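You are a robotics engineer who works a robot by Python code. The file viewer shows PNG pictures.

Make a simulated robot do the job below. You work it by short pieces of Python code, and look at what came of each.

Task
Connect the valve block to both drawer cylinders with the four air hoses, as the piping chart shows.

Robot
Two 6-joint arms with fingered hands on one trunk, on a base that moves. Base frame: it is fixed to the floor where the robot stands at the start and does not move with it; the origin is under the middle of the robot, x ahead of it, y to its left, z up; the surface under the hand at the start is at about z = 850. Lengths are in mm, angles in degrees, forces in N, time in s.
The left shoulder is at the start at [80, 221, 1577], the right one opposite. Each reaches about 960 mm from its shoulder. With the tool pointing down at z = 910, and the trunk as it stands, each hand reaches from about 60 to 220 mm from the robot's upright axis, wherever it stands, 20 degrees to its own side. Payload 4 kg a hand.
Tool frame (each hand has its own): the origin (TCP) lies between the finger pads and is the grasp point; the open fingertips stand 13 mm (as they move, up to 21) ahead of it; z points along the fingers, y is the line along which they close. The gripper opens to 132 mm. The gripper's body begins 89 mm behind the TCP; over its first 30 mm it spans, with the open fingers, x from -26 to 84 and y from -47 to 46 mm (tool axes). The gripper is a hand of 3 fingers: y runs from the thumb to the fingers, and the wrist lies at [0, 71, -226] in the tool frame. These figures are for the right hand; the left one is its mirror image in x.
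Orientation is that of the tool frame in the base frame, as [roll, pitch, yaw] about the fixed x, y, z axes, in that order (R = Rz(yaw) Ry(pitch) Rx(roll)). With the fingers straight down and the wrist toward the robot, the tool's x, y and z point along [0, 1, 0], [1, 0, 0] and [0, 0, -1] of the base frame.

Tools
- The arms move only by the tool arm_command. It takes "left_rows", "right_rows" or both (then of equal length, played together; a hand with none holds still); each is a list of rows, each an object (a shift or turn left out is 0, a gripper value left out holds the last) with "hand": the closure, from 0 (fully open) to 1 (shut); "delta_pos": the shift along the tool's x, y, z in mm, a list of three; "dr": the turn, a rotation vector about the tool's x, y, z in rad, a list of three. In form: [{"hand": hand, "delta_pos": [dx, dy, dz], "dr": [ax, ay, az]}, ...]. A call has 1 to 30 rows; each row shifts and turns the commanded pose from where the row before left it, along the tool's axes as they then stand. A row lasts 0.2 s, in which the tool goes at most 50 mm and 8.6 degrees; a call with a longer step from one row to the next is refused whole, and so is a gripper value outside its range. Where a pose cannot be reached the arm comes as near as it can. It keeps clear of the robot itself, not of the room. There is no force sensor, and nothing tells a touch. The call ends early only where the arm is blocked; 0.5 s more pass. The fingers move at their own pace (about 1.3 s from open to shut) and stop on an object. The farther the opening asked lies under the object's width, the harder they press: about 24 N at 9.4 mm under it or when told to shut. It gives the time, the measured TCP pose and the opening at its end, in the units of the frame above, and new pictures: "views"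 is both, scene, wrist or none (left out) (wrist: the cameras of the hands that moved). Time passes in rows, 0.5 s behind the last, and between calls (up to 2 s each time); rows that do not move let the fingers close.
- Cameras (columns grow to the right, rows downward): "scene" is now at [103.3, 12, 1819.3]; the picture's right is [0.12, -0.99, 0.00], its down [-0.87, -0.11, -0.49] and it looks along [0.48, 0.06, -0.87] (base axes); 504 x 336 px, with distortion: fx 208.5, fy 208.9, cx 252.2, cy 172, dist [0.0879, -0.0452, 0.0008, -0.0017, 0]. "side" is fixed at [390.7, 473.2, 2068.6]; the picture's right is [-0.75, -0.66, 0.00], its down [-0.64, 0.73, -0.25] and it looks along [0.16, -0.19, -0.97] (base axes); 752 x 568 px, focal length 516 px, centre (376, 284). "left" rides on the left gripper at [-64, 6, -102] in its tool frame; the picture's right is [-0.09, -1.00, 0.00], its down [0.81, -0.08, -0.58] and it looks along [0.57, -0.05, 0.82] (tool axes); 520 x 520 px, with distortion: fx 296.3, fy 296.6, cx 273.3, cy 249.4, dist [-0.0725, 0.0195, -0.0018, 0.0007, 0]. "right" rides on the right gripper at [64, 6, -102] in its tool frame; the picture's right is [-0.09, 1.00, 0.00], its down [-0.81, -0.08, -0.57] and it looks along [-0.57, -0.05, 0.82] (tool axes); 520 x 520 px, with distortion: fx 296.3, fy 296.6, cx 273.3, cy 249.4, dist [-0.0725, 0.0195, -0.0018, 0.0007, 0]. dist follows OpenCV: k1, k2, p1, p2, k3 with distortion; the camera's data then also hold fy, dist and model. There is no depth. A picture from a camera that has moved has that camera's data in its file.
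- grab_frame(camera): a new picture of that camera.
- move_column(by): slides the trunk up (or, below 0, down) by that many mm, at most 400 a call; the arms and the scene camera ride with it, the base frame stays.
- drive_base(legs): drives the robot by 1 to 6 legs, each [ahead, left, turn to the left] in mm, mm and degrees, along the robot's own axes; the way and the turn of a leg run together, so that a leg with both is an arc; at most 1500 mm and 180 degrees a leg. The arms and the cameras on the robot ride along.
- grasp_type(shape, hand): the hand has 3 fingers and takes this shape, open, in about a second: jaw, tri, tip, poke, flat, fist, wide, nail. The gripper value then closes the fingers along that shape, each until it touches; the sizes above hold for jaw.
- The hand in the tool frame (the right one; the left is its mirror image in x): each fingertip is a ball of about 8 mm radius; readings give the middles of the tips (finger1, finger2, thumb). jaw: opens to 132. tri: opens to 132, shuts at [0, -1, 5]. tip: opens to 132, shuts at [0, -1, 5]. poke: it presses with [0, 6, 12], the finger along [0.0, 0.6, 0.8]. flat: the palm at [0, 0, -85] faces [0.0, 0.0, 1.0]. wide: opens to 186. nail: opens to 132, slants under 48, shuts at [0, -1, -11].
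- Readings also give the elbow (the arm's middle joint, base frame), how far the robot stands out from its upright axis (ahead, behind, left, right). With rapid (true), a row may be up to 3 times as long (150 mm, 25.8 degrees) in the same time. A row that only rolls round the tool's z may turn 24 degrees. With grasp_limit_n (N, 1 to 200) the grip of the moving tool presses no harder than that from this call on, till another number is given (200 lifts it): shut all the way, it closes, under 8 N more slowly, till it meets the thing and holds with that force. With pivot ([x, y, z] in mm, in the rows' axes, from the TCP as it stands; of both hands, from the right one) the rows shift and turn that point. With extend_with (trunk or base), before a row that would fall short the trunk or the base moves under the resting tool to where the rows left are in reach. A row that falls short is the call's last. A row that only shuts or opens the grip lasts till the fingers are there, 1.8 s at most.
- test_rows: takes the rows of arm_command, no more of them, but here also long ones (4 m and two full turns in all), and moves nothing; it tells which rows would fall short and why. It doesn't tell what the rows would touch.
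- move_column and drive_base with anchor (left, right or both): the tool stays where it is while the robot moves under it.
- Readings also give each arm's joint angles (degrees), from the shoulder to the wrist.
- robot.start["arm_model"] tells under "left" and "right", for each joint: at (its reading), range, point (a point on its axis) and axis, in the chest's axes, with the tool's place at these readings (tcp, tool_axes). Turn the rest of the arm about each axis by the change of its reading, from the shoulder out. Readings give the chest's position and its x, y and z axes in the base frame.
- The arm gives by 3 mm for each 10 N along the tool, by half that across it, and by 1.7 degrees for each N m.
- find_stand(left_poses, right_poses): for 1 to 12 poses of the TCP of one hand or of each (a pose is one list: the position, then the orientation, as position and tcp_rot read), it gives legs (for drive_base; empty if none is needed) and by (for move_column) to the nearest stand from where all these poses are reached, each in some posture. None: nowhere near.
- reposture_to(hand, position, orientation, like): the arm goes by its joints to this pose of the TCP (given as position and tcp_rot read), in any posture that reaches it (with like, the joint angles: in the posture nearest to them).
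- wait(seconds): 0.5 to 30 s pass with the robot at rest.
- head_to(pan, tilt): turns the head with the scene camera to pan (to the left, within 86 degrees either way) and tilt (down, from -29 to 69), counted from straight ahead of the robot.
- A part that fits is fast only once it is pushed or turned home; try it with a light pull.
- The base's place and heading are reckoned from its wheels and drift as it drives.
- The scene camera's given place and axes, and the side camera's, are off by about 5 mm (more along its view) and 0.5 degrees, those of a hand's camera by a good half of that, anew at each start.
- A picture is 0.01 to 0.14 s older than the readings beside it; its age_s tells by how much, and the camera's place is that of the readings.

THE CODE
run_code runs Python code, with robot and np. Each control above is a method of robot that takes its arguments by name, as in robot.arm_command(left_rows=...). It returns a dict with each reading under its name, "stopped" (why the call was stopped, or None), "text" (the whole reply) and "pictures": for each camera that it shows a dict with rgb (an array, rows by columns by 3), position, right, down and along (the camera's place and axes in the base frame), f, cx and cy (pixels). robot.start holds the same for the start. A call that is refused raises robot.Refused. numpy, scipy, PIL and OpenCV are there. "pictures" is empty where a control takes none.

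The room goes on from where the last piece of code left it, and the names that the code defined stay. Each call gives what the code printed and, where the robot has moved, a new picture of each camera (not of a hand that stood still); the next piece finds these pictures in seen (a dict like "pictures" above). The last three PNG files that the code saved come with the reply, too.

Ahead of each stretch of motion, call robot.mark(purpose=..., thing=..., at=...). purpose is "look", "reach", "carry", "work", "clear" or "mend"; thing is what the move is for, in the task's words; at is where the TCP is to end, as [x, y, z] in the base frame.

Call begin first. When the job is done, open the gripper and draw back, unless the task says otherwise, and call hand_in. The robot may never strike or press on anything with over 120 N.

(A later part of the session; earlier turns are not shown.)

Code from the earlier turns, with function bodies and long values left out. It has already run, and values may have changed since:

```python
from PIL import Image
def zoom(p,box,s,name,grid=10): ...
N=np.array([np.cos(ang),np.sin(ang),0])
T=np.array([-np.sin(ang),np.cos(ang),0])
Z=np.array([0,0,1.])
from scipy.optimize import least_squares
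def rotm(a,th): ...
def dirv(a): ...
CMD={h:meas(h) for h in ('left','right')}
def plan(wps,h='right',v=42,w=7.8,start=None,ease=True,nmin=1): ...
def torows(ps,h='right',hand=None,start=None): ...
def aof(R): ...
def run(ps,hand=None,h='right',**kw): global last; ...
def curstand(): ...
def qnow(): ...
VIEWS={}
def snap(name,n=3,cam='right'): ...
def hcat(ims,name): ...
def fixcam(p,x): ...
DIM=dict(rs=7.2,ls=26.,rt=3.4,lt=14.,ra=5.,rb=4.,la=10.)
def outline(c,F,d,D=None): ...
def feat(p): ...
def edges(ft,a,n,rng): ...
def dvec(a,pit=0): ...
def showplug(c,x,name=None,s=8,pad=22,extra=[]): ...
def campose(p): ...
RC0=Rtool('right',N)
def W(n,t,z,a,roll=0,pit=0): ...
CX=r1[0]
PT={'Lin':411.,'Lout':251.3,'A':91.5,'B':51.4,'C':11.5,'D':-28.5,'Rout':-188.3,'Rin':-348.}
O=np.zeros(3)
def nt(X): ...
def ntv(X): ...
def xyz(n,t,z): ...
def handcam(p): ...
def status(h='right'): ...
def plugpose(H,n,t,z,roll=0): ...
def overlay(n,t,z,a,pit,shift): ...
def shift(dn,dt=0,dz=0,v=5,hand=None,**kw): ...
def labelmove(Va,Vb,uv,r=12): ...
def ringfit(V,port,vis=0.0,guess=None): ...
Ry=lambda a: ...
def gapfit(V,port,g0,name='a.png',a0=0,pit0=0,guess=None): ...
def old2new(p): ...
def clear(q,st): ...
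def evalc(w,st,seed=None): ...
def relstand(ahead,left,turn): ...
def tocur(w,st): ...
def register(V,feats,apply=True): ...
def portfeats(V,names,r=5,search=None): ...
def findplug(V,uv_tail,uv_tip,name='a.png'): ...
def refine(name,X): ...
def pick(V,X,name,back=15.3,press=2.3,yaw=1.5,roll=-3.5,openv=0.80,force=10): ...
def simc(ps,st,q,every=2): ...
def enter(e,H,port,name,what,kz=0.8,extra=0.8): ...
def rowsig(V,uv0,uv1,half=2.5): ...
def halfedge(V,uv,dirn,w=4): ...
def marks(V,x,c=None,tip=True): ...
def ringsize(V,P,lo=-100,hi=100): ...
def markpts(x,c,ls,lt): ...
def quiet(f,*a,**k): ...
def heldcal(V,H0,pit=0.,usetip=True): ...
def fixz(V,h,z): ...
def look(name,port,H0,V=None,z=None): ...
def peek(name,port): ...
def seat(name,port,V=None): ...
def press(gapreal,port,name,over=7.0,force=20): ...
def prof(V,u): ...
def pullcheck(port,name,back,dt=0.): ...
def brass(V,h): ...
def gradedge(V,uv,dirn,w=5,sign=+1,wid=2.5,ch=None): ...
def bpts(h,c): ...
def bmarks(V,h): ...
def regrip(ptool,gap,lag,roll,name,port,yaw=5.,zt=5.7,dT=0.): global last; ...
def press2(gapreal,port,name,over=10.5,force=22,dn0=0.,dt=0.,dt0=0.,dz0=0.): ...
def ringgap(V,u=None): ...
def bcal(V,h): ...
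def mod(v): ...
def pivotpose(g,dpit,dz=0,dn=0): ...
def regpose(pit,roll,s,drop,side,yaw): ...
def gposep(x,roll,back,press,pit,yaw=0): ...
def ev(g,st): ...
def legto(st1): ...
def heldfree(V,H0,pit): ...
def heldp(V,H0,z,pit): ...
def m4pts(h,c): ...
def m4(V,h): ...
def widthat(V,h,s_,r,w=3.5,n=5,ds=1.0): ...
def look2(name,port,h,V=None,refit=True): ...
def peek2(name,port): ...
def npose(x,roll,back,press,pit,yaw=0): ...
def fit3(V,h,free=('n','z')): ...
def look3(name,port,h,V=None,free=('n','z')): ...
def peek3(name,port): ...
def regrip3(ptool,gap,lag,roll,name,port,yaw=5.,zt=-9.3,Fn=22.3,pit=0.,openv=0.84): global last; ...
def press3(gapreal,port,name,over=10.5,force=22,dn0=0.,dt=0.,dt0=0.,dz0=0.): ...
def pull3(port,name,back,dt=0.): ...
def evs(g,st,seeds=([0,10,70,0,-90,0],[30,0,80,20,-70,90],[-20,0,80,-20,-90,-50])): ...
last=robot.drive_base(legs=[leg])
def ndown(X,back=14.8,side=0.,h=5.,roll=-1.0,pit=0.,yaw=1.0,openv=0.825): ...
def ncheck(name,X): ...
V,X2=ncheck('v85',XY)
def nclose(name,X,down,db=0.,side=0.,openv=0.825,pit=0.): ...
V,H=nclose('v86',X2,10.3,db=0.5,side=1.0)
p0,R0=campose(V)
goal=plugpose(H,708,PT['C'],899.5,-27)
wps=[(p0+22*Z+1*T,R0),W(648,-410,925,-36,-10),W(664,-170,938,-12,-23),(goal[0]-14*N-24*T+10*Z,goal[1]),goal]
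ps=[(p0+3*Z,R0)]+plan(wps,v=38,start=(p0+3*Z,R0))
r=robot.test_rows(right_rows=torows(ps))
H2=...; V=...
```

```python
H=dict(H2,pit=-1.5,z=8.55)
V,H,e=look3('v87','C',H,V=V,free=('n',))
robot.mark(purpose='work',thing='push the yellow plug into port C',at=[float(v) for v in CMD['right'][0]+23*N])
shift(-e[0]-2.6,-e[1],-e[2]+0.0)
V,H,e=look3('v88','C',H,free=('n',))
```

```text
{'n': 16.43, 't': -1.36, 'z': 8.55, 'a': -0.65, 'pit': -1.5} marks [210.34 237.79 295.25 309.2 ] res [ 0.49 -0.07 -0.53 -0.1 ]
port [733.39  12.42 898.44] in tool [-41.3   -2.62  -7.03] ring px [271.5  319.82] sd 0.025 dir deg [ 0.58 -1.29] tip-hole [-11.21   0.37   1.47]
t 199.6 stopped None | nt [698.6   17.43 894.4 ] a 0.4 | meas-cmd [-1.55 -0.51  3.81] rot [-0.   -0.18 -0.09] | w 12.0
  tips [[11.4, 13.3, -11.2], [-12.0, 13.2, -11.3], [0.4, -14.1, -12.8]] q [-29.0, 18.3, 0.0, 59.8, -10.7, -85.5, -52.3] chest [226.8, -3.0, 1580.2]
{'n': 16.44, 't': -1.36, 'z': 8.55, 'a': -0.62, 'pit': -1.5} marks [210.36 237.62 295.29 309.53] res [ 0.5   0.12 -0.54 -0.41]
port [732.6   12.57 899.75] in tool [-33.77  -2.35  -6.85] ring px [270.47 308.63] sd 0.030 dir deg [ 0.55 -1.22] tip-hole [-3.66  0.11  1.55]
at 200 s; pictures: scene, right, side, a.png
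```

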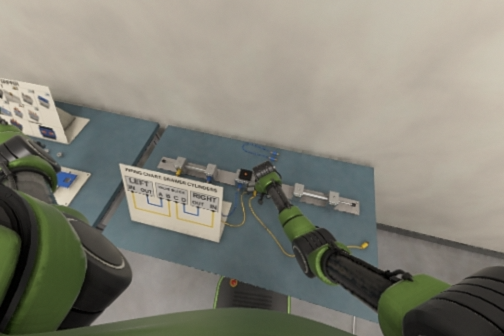

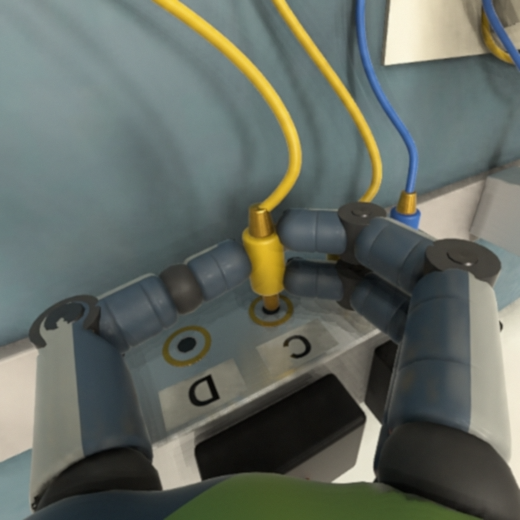

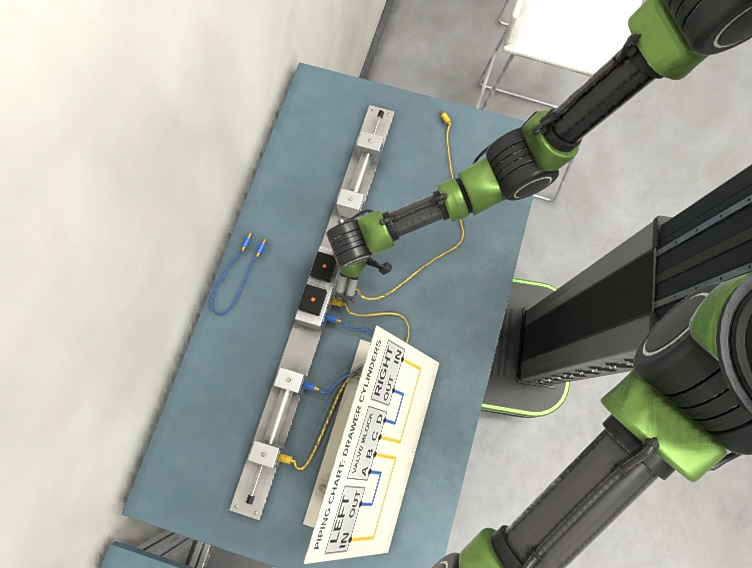

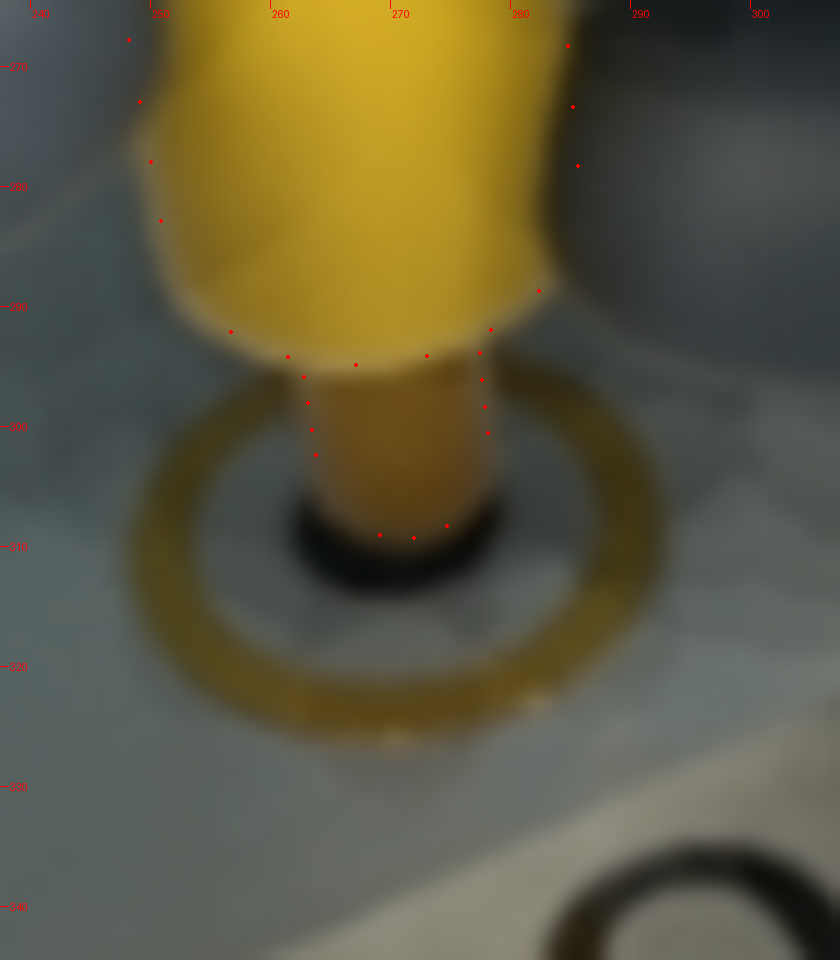

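```python
shift(1.8,-0.1,-1.4)
V,H,e=look3('v89','C',H,free=('n',))
```

```text
t 200.2 stopped None | nt [702.11  16.66 892.5 ] a 0.5 | meas-cmd [ 0.15 -1.19  3.31] rot [-0.1  -0.05 -0.14] | w 11.9
  tips [[11.4, 13.3, -11.2], [-11.5, 11.6, -12.8], [0.4, -14.1, -12.8]] q [-28.8, 18.7, 0.0, 59.1, -10.7, -85.2, -52.4] chest [226.9, -3.0, 1580.2]
{'n': 16.42, 't': -1.61, 'z': 8.55, 'a': -1.56, 'pit': -1.5} marks [209.55 237.11 295.79 310.95] res [ 1.22  0.6  -1.   -1.79]
port [732.33  11.03 897.88] in tool [-32.12  -2.14  -7.66] ring px [270.56 307.38] sd 0.037 dir deg [-0.3 -1.7] tip-hole [-2.03 -0.12  0.54]
at 200 s; pictures: scene, side, a.png
```

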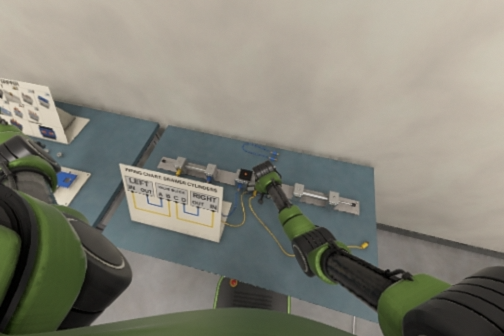

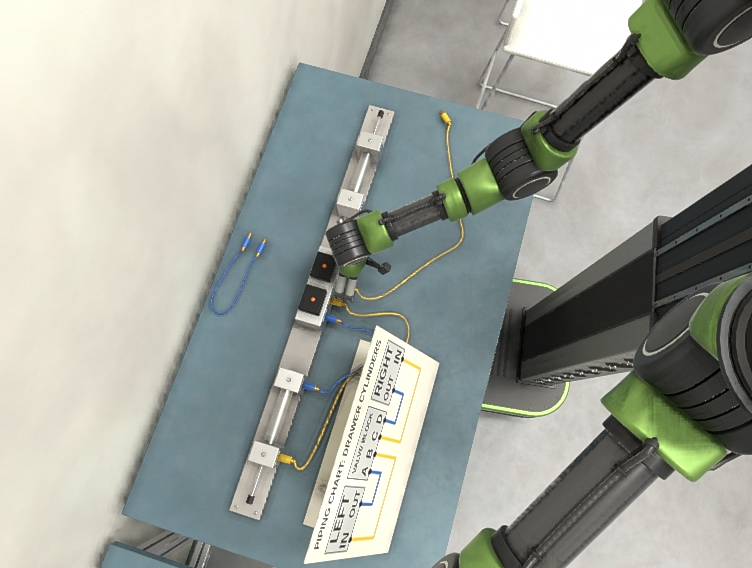

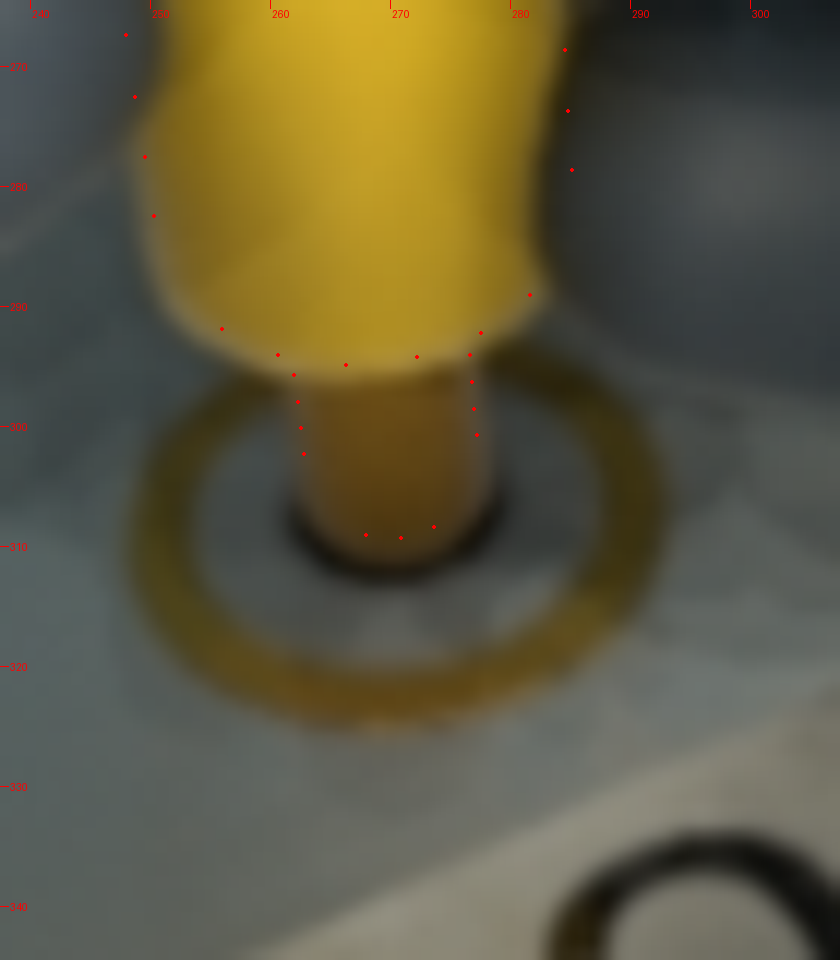

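```python
V,H,e=look3('v89','C',dict(H,pit=0.7),V=V)
shift(2.3,0.1,-0.7)
V=peek3('v90','C')
```

```text
{'n': 16.54, 't': -1.56, 'z': 9.21, 'a': -1.35, 'pit': 0.7} marks [209.55 237.11 295.79 310.95] res [ 0.11 -0.12 -0.15  0.18]
port [732.33  11.03 897.88] in tool [-32.12  -2.14  -7.66] ring px [270.56 307.38] sd 0.037 dir deg [-1.1   0.36] tip-hole [-1.91 -0.56  1.64]
t 200.7 stopped None | nt [702.9   17.16 891.4 ] a 0.5 | meas-cmd [-1.35 -0.79  2.91] rot [-0.1  -0.05 -0.14] | w 12.0
  tips [[11.4, 13.3, -11.2], [-11.5, 11.6, -12.8], [0.4, -14.1, -12.8]] q [-28.6, 19.2, 0.0, 58.2, -10.7, -84.7, -52.5] chest [226.9, -3.0, 1580.2]
port in tool [-29.43  -1.09  -8.44] ring px [272.26 304.36] marks [260.1 209.4 263.1 237.1 269.5 296.  271.  310.5]
at 201 s; pictures: scene, side, a.png
```

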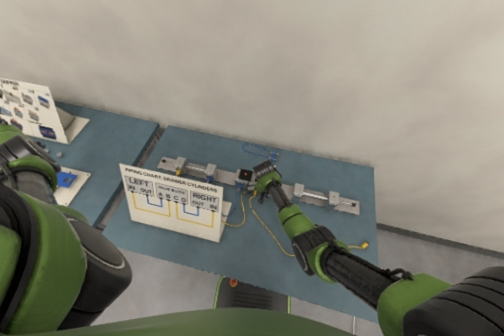

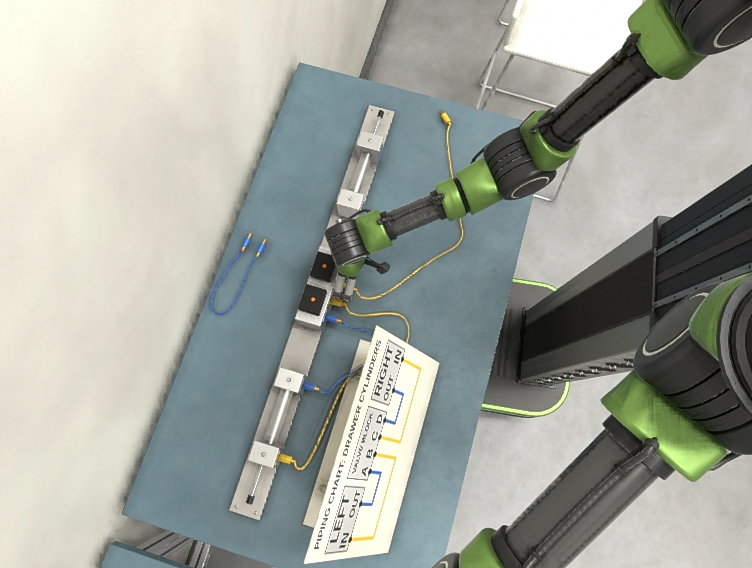

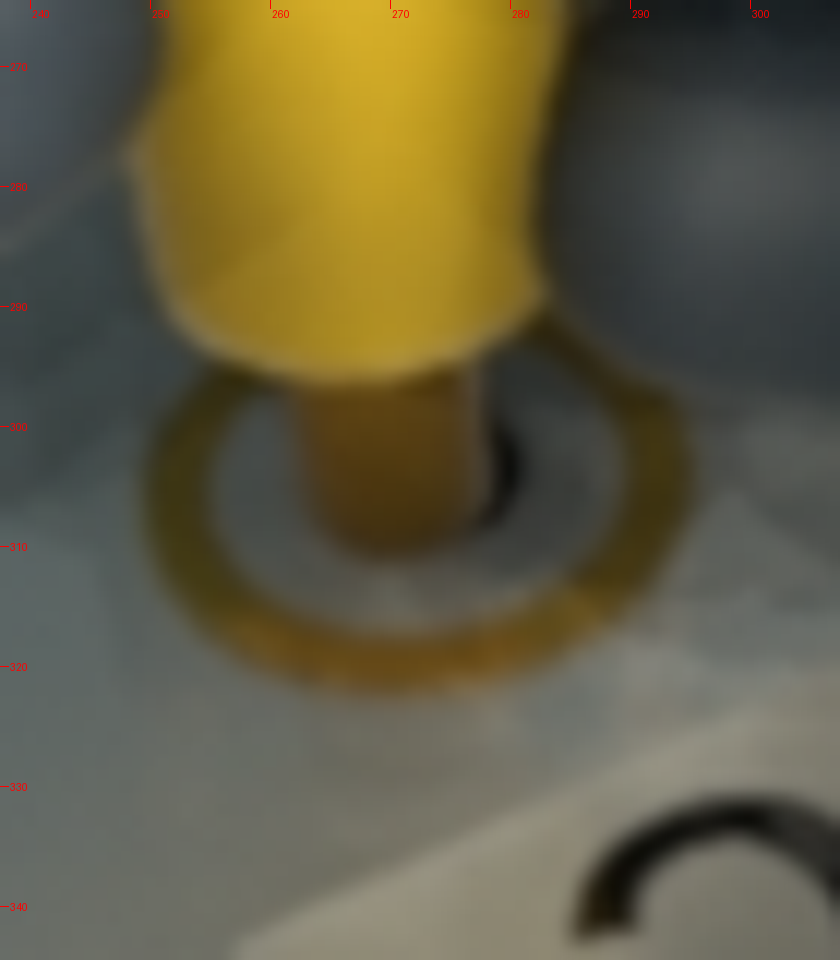

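```python
shift(2.8,0.9,-0.3,v=1.6)
V=peek3('v91','C')
```

```text
t 201.7 stopped None | nt [706.52  17.33 890.5 ] a 0.4 | meas-cmd [-0.53 -1.52  2.31] rot [-0.   -0.18 -0.09] | w 11.8
  tips [[11.4, 13.3, -11.2], [-12.1, 12.8, -11.1], [0.4, -14.1, -12.8]] q [-28.5, 19.6, 0.0, 57.6, -10.7, -84.5, -52.6] chest [226.8, -2.9, 1580.2]
port in tool [-26.94  -1.64  -8.92] ring px [270.47 301.33] marks [260.2 210.  263.1 237.4 269.3 294.9 270.7 307.6]
at 202 s; pictures: scene, side, a.png
```

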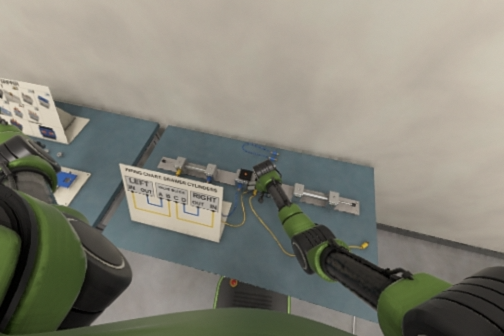

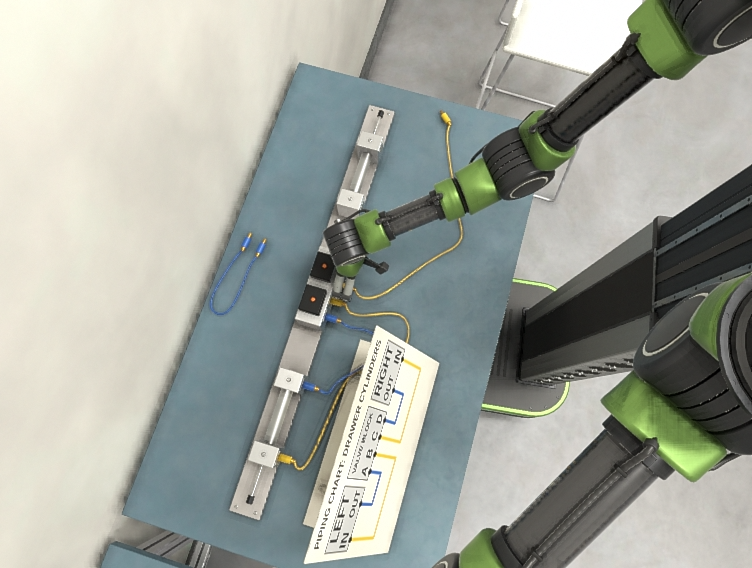

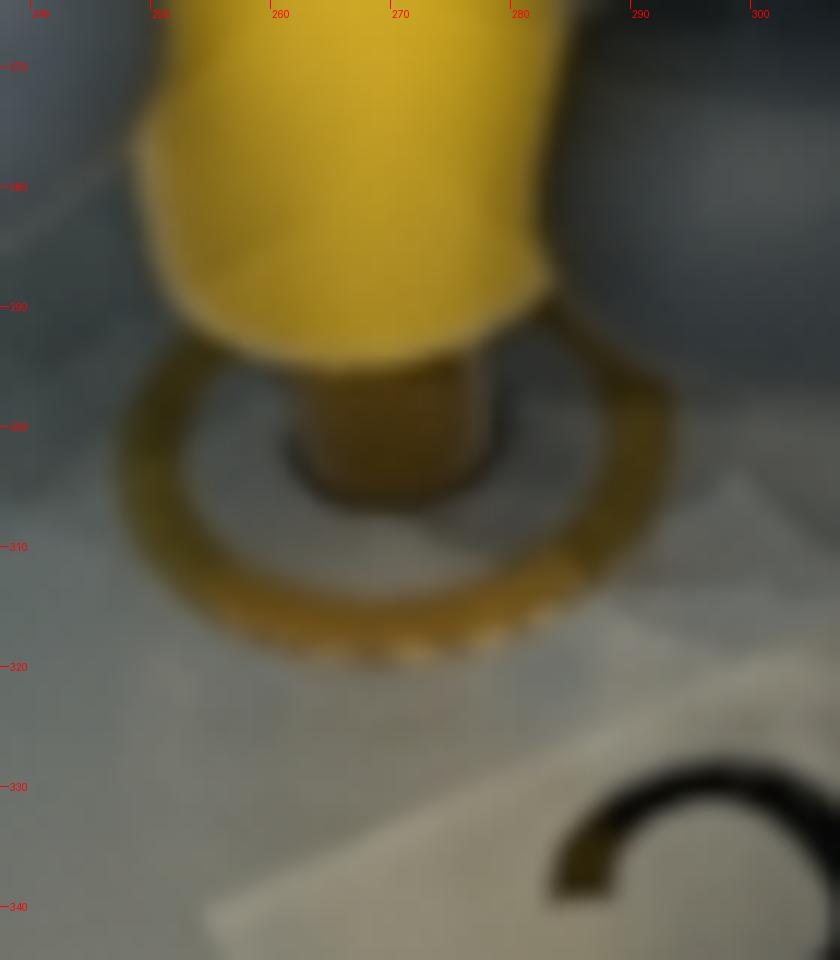

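```python
shift(6.2,0.5,-0.2,v=2.5)
V=peek3('v92','C')
```

```text
t 203.0 stopped None | nt [709.37  18.19 890.6 ] a 0.3 | meas-cmd [-3.89 -1.16  2.61] rot [ 0.2  -0.14  0.04] | w 12.0
  tips [[11.4, 13.3, -11.2], [-12.1, 12.3, -11.8], [0.4, -14.1, -12.8]] q [-28.3, 20.7, 0.0, 55.7, -10.8, -83.8, -52.6] chest [226.8, -3.2, 1578.6]
port in tool [-23.13  -2.38  -9.75] ring px [267.89 296.56] marks [260.  208.2 262.9 235.9 269.4 295.3 271.4 314.1]
at 203 s; pictures: scene, right, side, a.png
```

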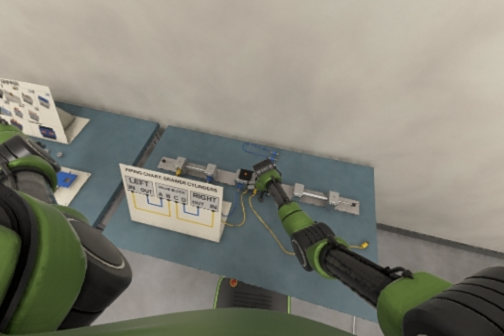

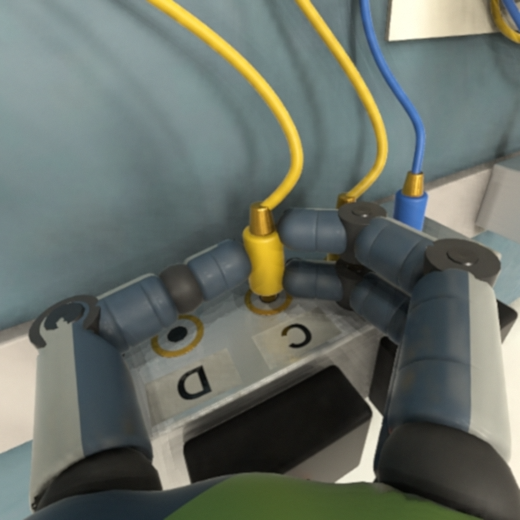

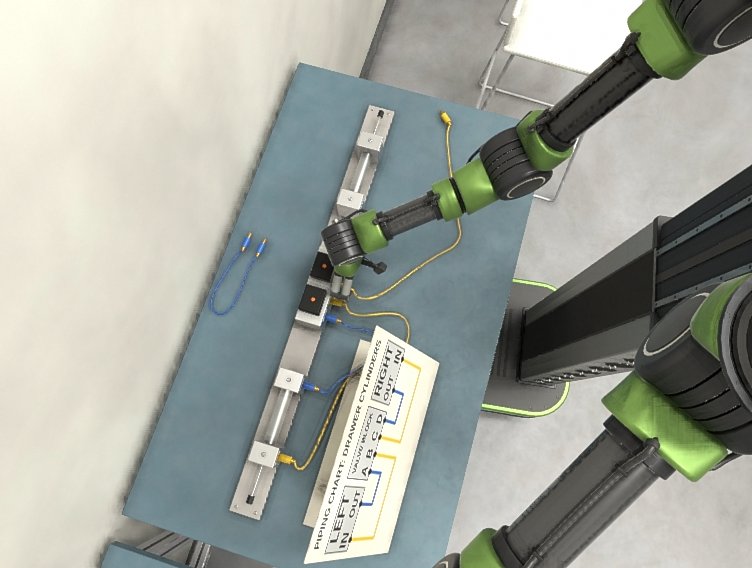

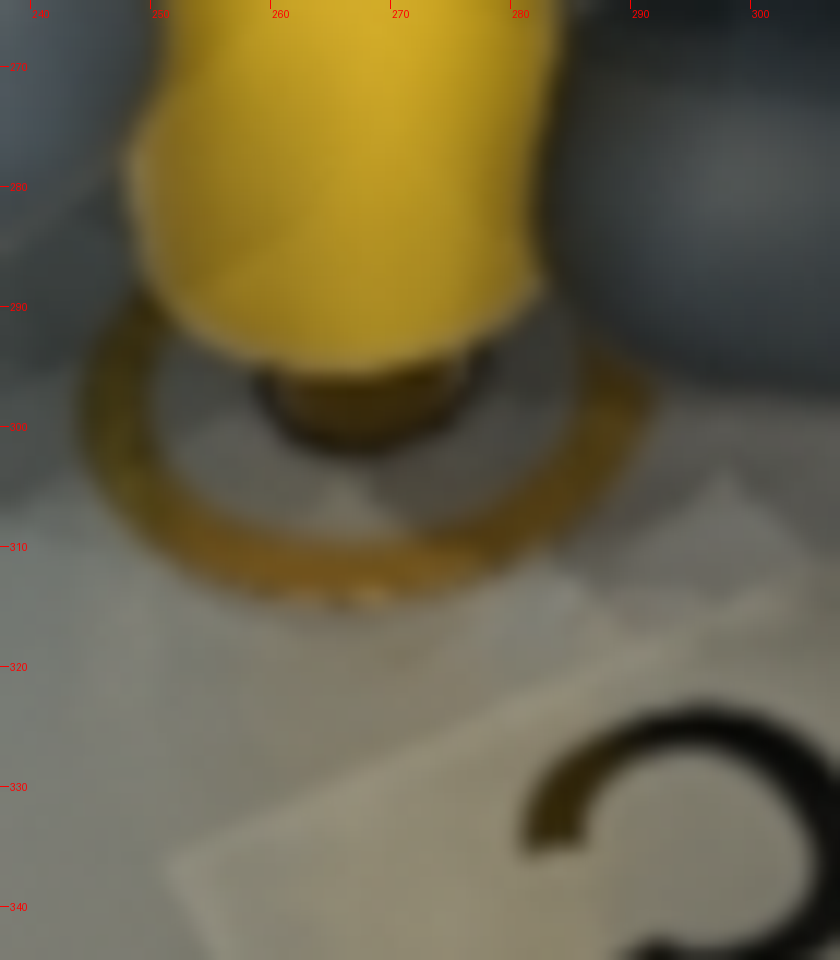

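```python
V,pt=regrip3((-23.4,-2.3,-9.4),7.5,3.0,-27,'v93','C')
```

```text
clear (np.float64(112.42847363240423), array([-28.76,  19.72,  57.14, -12.41, -82.36, -55.63]))
t 204.9 stopped None | nt [701.56  16.91 890.5 ] a 4.5 | meas-cmd [-2.15 -1.21  3.03] rot [-0.39 -0.02 -0.04] | w 20.7
  tips [[11.8, 17.5, -11.3], [-12.1, 19.2, -10.2], [-0.1, -18.6, -11.6]] q [-29.0, 18.0, 0.0, 59.6, -12.0, -82.6, -55.7] chest [227.0, -3.0, 1578.6]
port in tool [-31.84  -4.08  -8.94] sd 0.03 ring px [266.26 309.3 ]
at 205 s; pictures: scene, right, side, a.png
```

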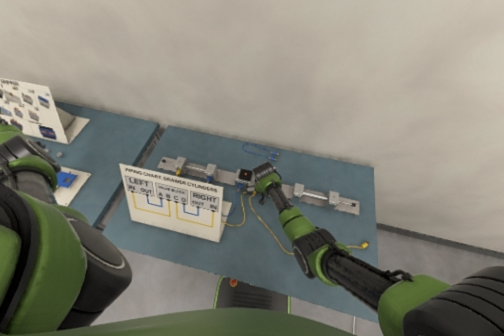

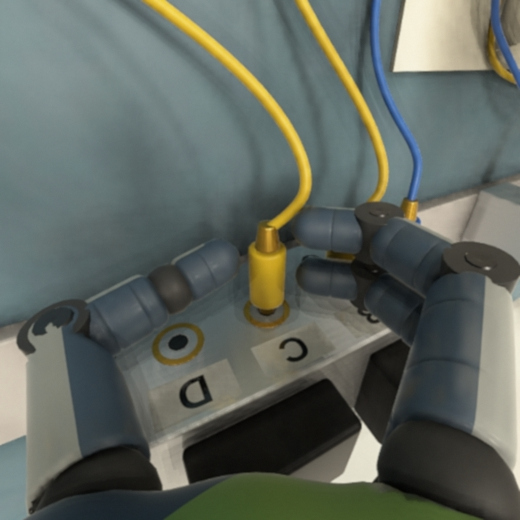

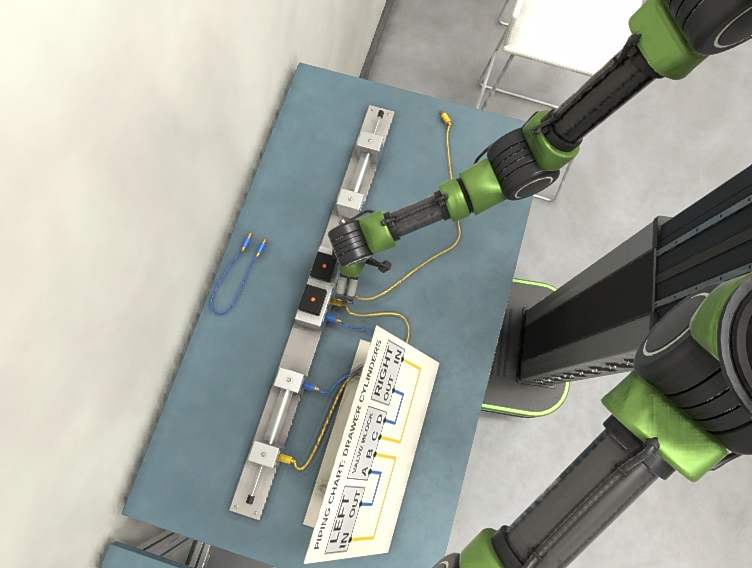

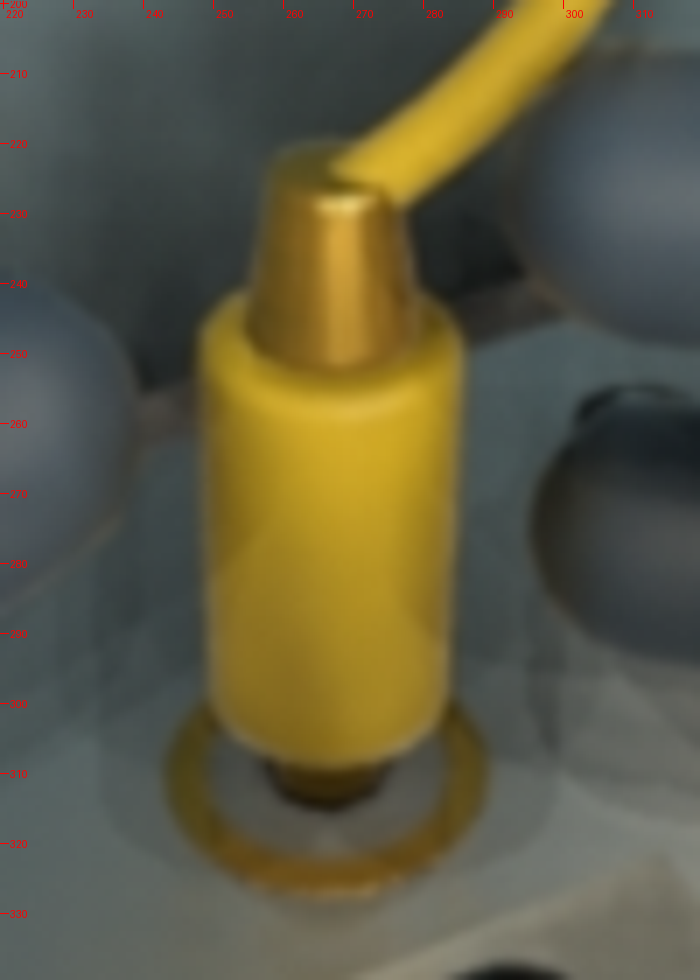

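```python
def press4(gapreal,name,over=10.0,force=22,dn0=0.,dt=0.,dt0=0.,dz0=0.,openv=0.84):
    p,R=CMD['right']; p=p+dn0*N+dt0*T+dz0*Z; tot=gapreal+over; n=int(np.ceil(tot/3.0)); pre=1 if max(abs(dn0),abs(dt0),abs(dz0))>0.7 else 0
    rows=torows([(p,R)]*(2+pre)+[(p+(tot*N+dt*T)*(i+1)/n,R) for i in range(n)],'right',None)
    for r in rows[pre:]: r['hand']=1.0
    global last
    last=robot.arm_command(right_rows=rows,grasp_limit_n=force); CMD['right']=(p+tot*N+dt*T,R); status()
    V=snap(name,4); zoom(V,(220,200,320,340),7,'a.png'); return V
V=press4(7.5,'v94',over=10.0,dn0=2.0,dt=1.2)
```

```text
t 207.5 stopped None | nt [707.03  16.53 888.7 ] a 4.8 | meas-cmd [-16.19  -2.79   1.23] rot [-0.    0.48 -0.13] | w 8.4
  tips [[12.0, 8.0, -10.3], [-11.6, 11.1, -11.9], [-0.3, -14.2, -14.2]] q [-28.2, 20.3, 0.0, 55.4, -12.1, -81.1, -56.3] chest [221.3, -7.1, 1580.3]
at 207 s; pictures: scene, right, left, side, a.png
```

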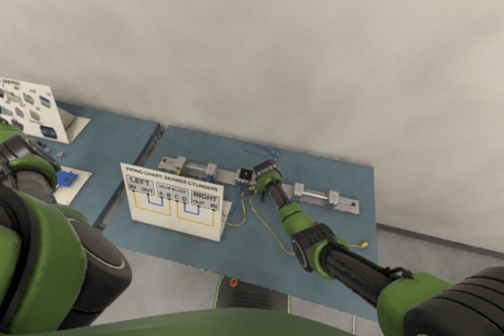

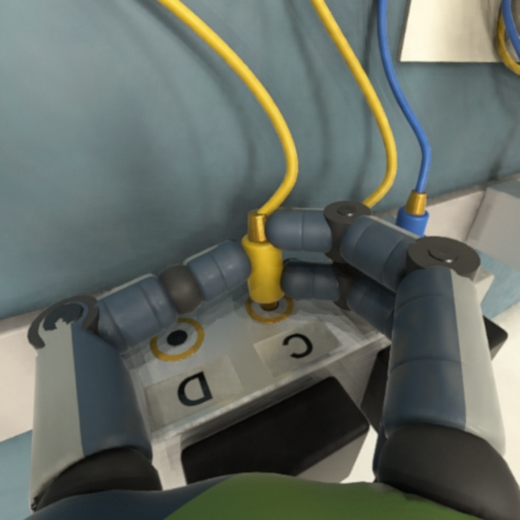

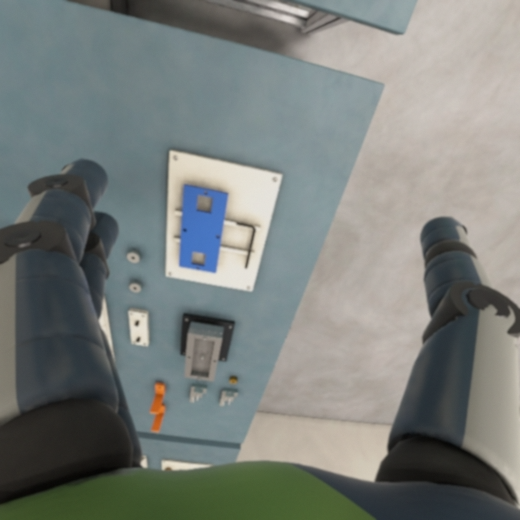

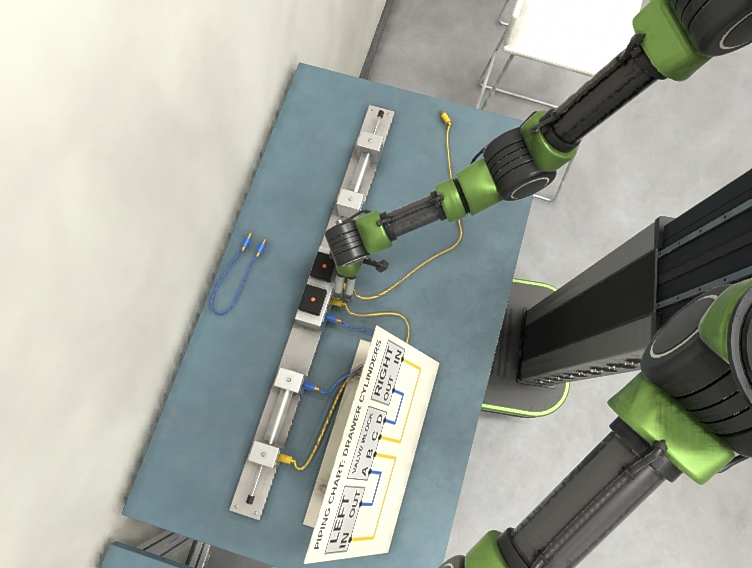

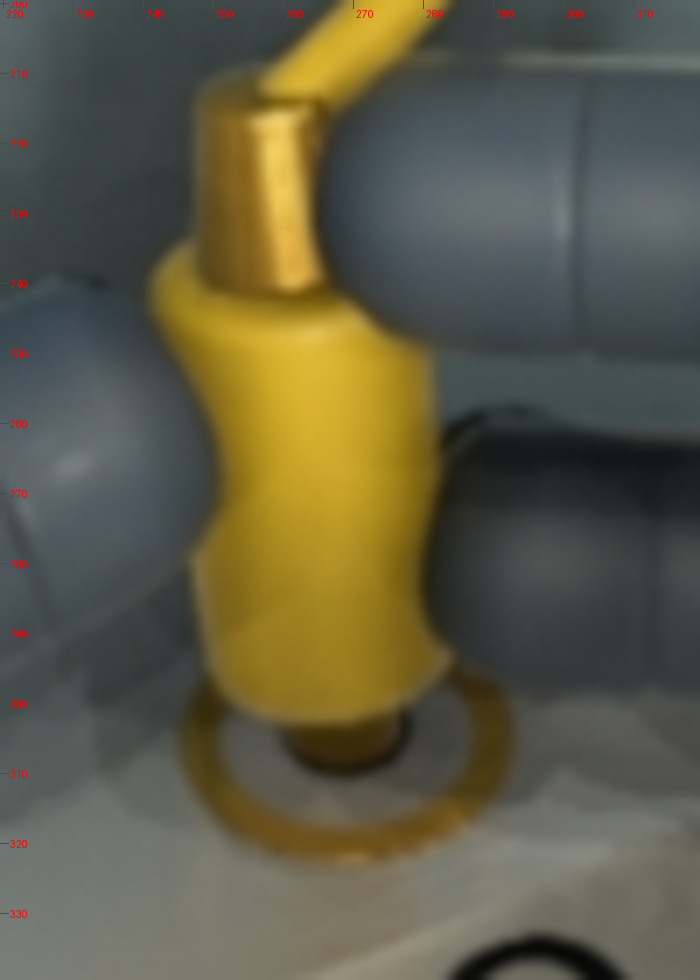

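```python
def inport(V,port,g0,a0=-3,p0=0,show='a.png',P=None):
    """plug whose axis passes through the port's centre: gap, yaw, pitch in the hand's axes"""
    cw=fixcam(V,CX); tp,tR=campose(V); c=handcam(V)
    if P is None: P,sd_=ringsize(V,ringfit(V,port),-95,95); Pt=tR.T@(P-tp)
    else: Pt=np.array(P); sd_=0
    Ph=nt(O+RC0@Pt)
    def H_(v):
        d=ntv(dvec(v[1],v[2])); F=Ph-v[0]*d; return dict(DIM,n=F[0],t=F[1],z=F[2],a=v[1],pit=v[2])
    x=np.array([g0,a0,p0],float); ft=feat(c); cal=np.array([-0.45,-1.35,0])
    for rng in (4,3,1.5):
        h=H_(x); m=m4(V,h)[:3,1]; A,Nn=outline(c,xyz(h['n'],h['t'],h['z']),dvec(h['a'],h['pit']),DIM); E,g=edges(ft,A,Nn,rng)
        w=np.zeros(45); w[0:2]=Nn[0:2,0]<0; w[16:18]=Nn[16:18,0]<0; w[26:32]=(Nn[26:32,0]<0)*.5; w[[32,37]]=.5; w*=np.clip(g/12,0,1)
        def res(v):
            h=H_(v); return np.r_[m4pts(h,c)[:3,1]+cal-m,((outline(c,xyz(h['n'],h['t'],h['z']),dvec(h['a'],h['pit']),DIM)[0]-E)*Nn).sum(1)*w]
        s=least_squares(res,x,loss='soft_l1',f_scale=.5); x=s.x
    h=H_(x); d=tR@RC0.T@dvec(h['a'],h['pit'])
    print('port in tool',Pt,'sd %.2f'%sd_,'gap %.1f'%x[0],{k:round(float(h[k]),1) for k in ('n','t','z','a','pit')},'tilt vs port (T,Z) deg',np.degrees(ntv(d)[1:]).round(1),'res',s.fun[:3].round(2))
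    if show: showplug(c,h,show,6,30)
    return h,d
for k in ('v79','v93','v94'): print(k); inport(VIEWS[k],'Lin' if k=='v79' else 'C',7,show=k+'.png') if k!='v79' else inport(VIEWS[k],'Lin',6,show=None,P=(-29.04,-2.05,-9.38))
robot.mark(purpose='mend',thing='unload the cocked yellow plug in port C',at=[float(v) for v in CMD['right'][0]-14*N])
shift(-14,-1.0,0,v=5)
V=snap('v95',4); h,d=inport(V,'C',7.5,show='v95.png')
hcat([Image.open(k+'.png') for k in ('v93','v94','v95')],'a.png')
```

```text
v79
port in tool [-29.04  -2.05  -9.38] sd 0.00 gap 5.7 {'n': 23.4, 't': -1.6, 'z': 9.1, 'a': -4.5, 'pit': 3.1} tilt vs port (T,Z) deg [0.  2.5] res [ 0.66 -0.86  0.06]
v93
port in tool [-31.84  -4.08  -8.94] sd 0.03 gap 6.5 {'n': 25.4, 't': -3.3, 'z': 8.5, 'a': -6.8, 'pit': 3.7} tilt vs port (T,Z) deg [-3.2  2.4] res [ 0.19 -0.18  0.01]
v94
port in tool [-25.87  -2.11 -11.76] sd 0.02 gap 6.9 {'n': 19.0, 't': -2.0, 'z': 11.2, 'a': -0.5, 'pit': 4.2} tilt vs port (T,Z) deg [2.3 5.6] res [-0.12  0.13  0.07]
t 208.5 stopped None | nt [706.44  16.7  889.6 ] a 4.5 | meas-cmd [-2.77 -1.62  2.13] rot [-0.29 -0.1  -0.09] | w 8.4
  tips [[12.0, 8.0, -10.3], [-11.9, 11.3, -10.5], [-0.3, -14.2, -14.2]] q [-28.7, 18.8, 0.0, 58.2, -12.2, -81.8, -55.7] chest [228.1, -4.3, 1580.4]
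port in tool [-26.82  -2.51 -10.6 ] sd 0.03 gap 6.8 {'n': 20.0, 't': -2.4, 'z': 10.2, 'a': -1.1, 'pit': 3.2} tilt vs port (T,Z) deg [2.  4.7] res [-0.08  0.07  0.02]
at 209 s; pictures: scene, left, side, v94.png, v95.png, a.png
```

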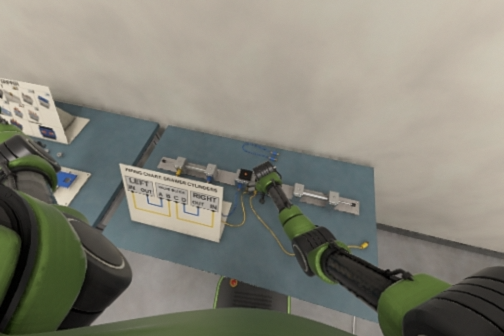

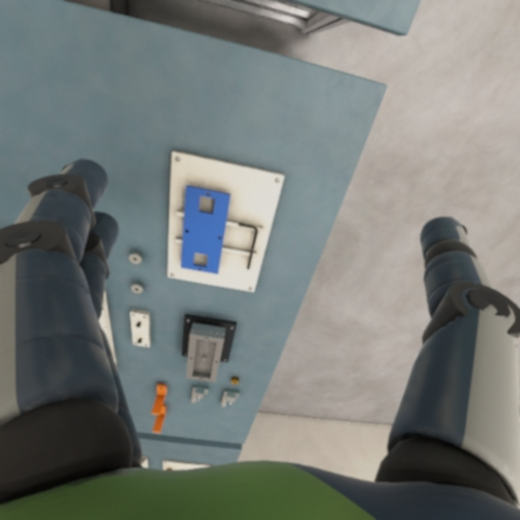

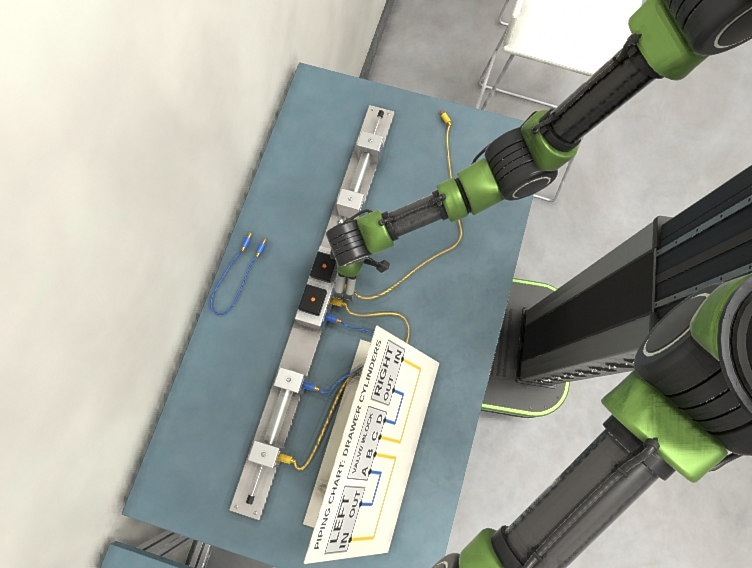

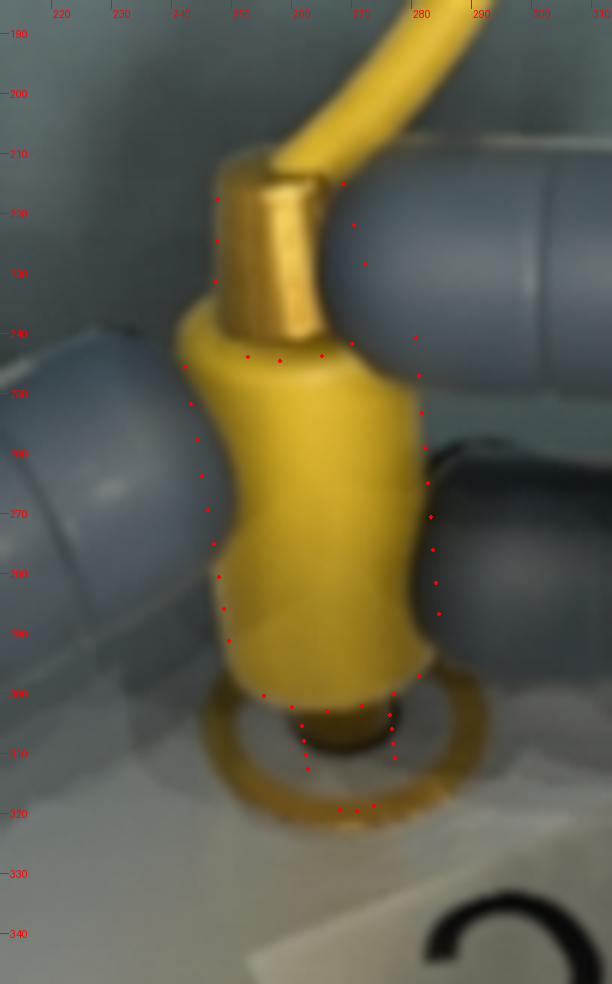

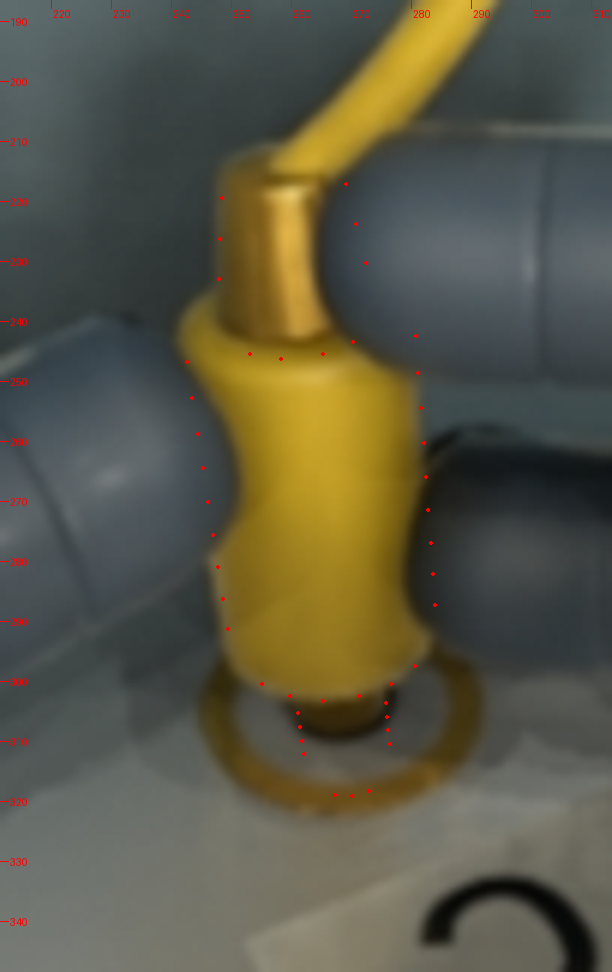

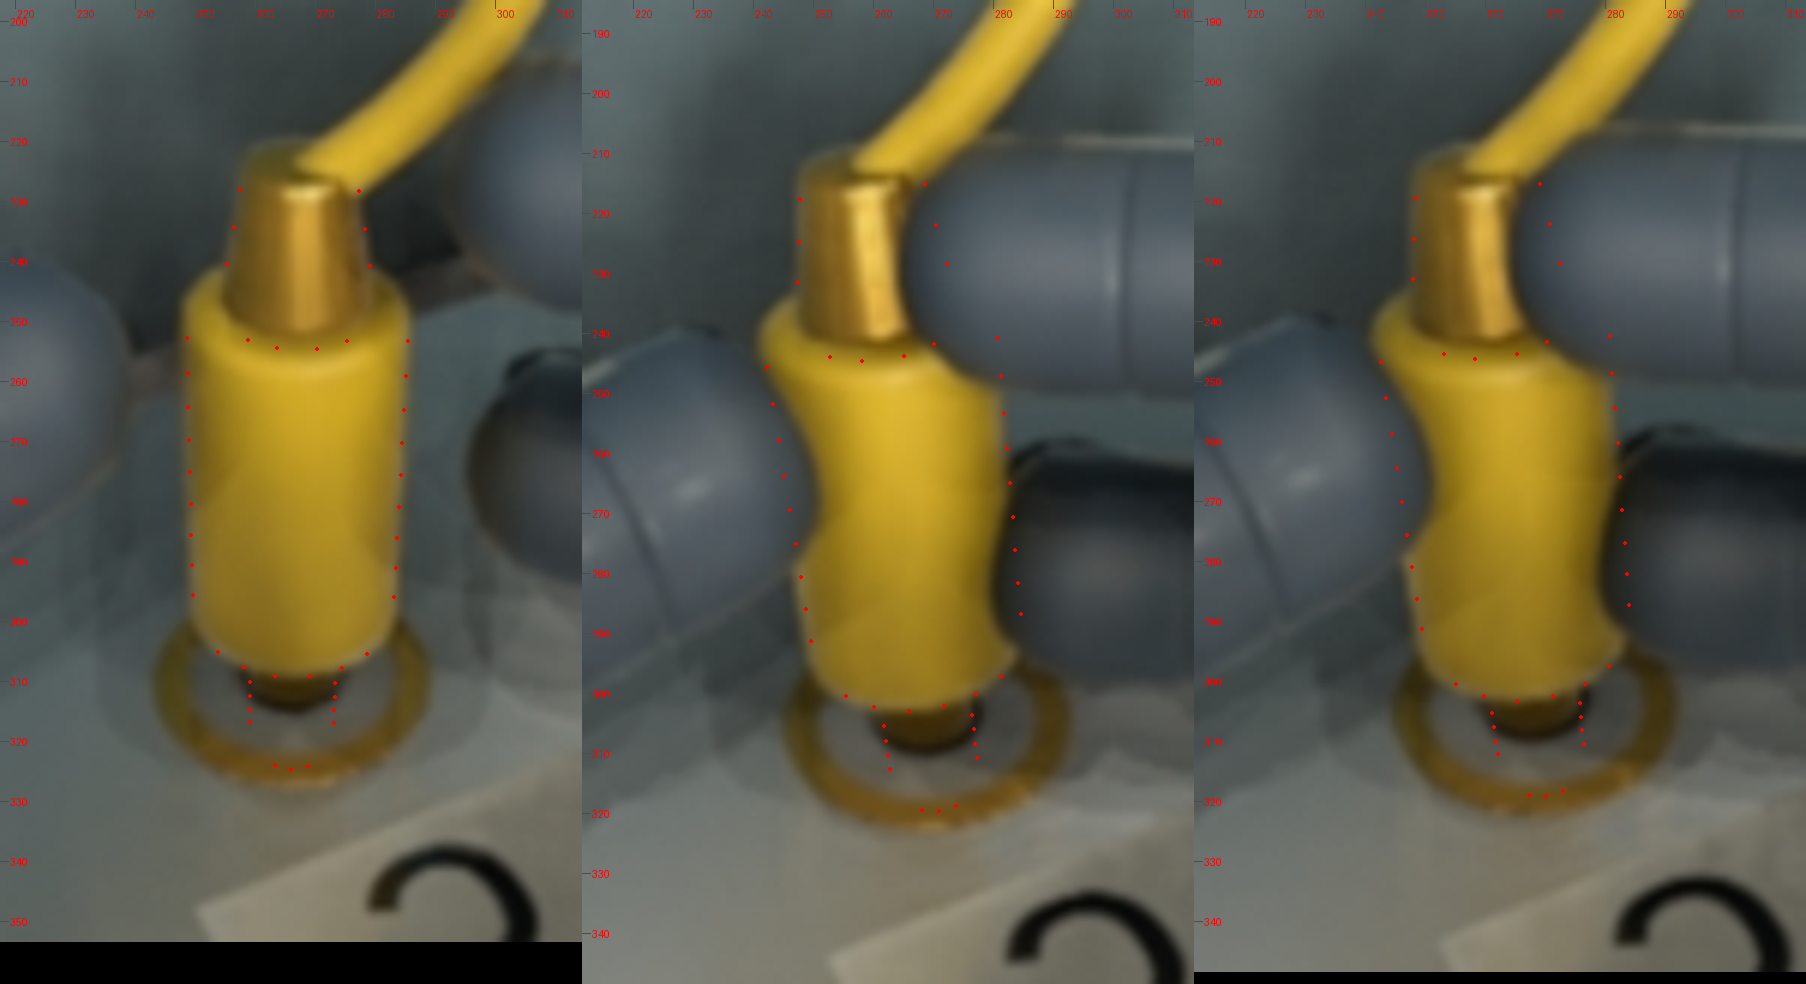

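```python
p,R=CMD['right']; R2=rotm(R[:,2],np.radians(1.5))@R; print(aof(R),aof(R2))
p1=p-3.0*N+1.0*Z+0.3*T
rows=torows([(p,R),(p1,R2),(p1,R2),(p1,R2),(p1+2.5*Z+0.5*T,R2)],'right',None)
for r,hv in zip(rows,(0.85,0.85,0.85,1.0,1.0)): r['hand']=hv
last=robot.arm_command(right_rows=rows,grasp_limit_n=22); CMD['right']=(p1+2.5*Z+0.5*T,R2); status()
V=snap('v96',4); h,d=inport(V,'C',7)
```

```text
4.457362132239711 3.1193220948266145
t 211.5 stopped None | nt [705.54  17.35 893.5 ] a 3.2 | meas-cmd [-0.68 -1.77  2.53] rot [-0.15 -0.16 -0.16] | w 9.9
  tips [[12.4, 5.9, -10.6], [-12.9, 10.1, -12.7], [0.6, -16.5, -12.5]] q [-28.9, 18.6, 0.0, 59.3, -11.8, -83.5, -54.6] chest [228.2, -3.8, 1580.1]
port in tool [-28.2   -4.65  -7.25] sd 0.03 gap 6.3 {'n': 22.0, 't': -4.6, 'z': 7.1, 'a': -0.8, 'pit': 1.0} tilt vs port (T,Z) deg [2.  2.4] res [ 0.17 -0.27  0.16]
at 212 s; pictures: scene, right, side, a.png
```

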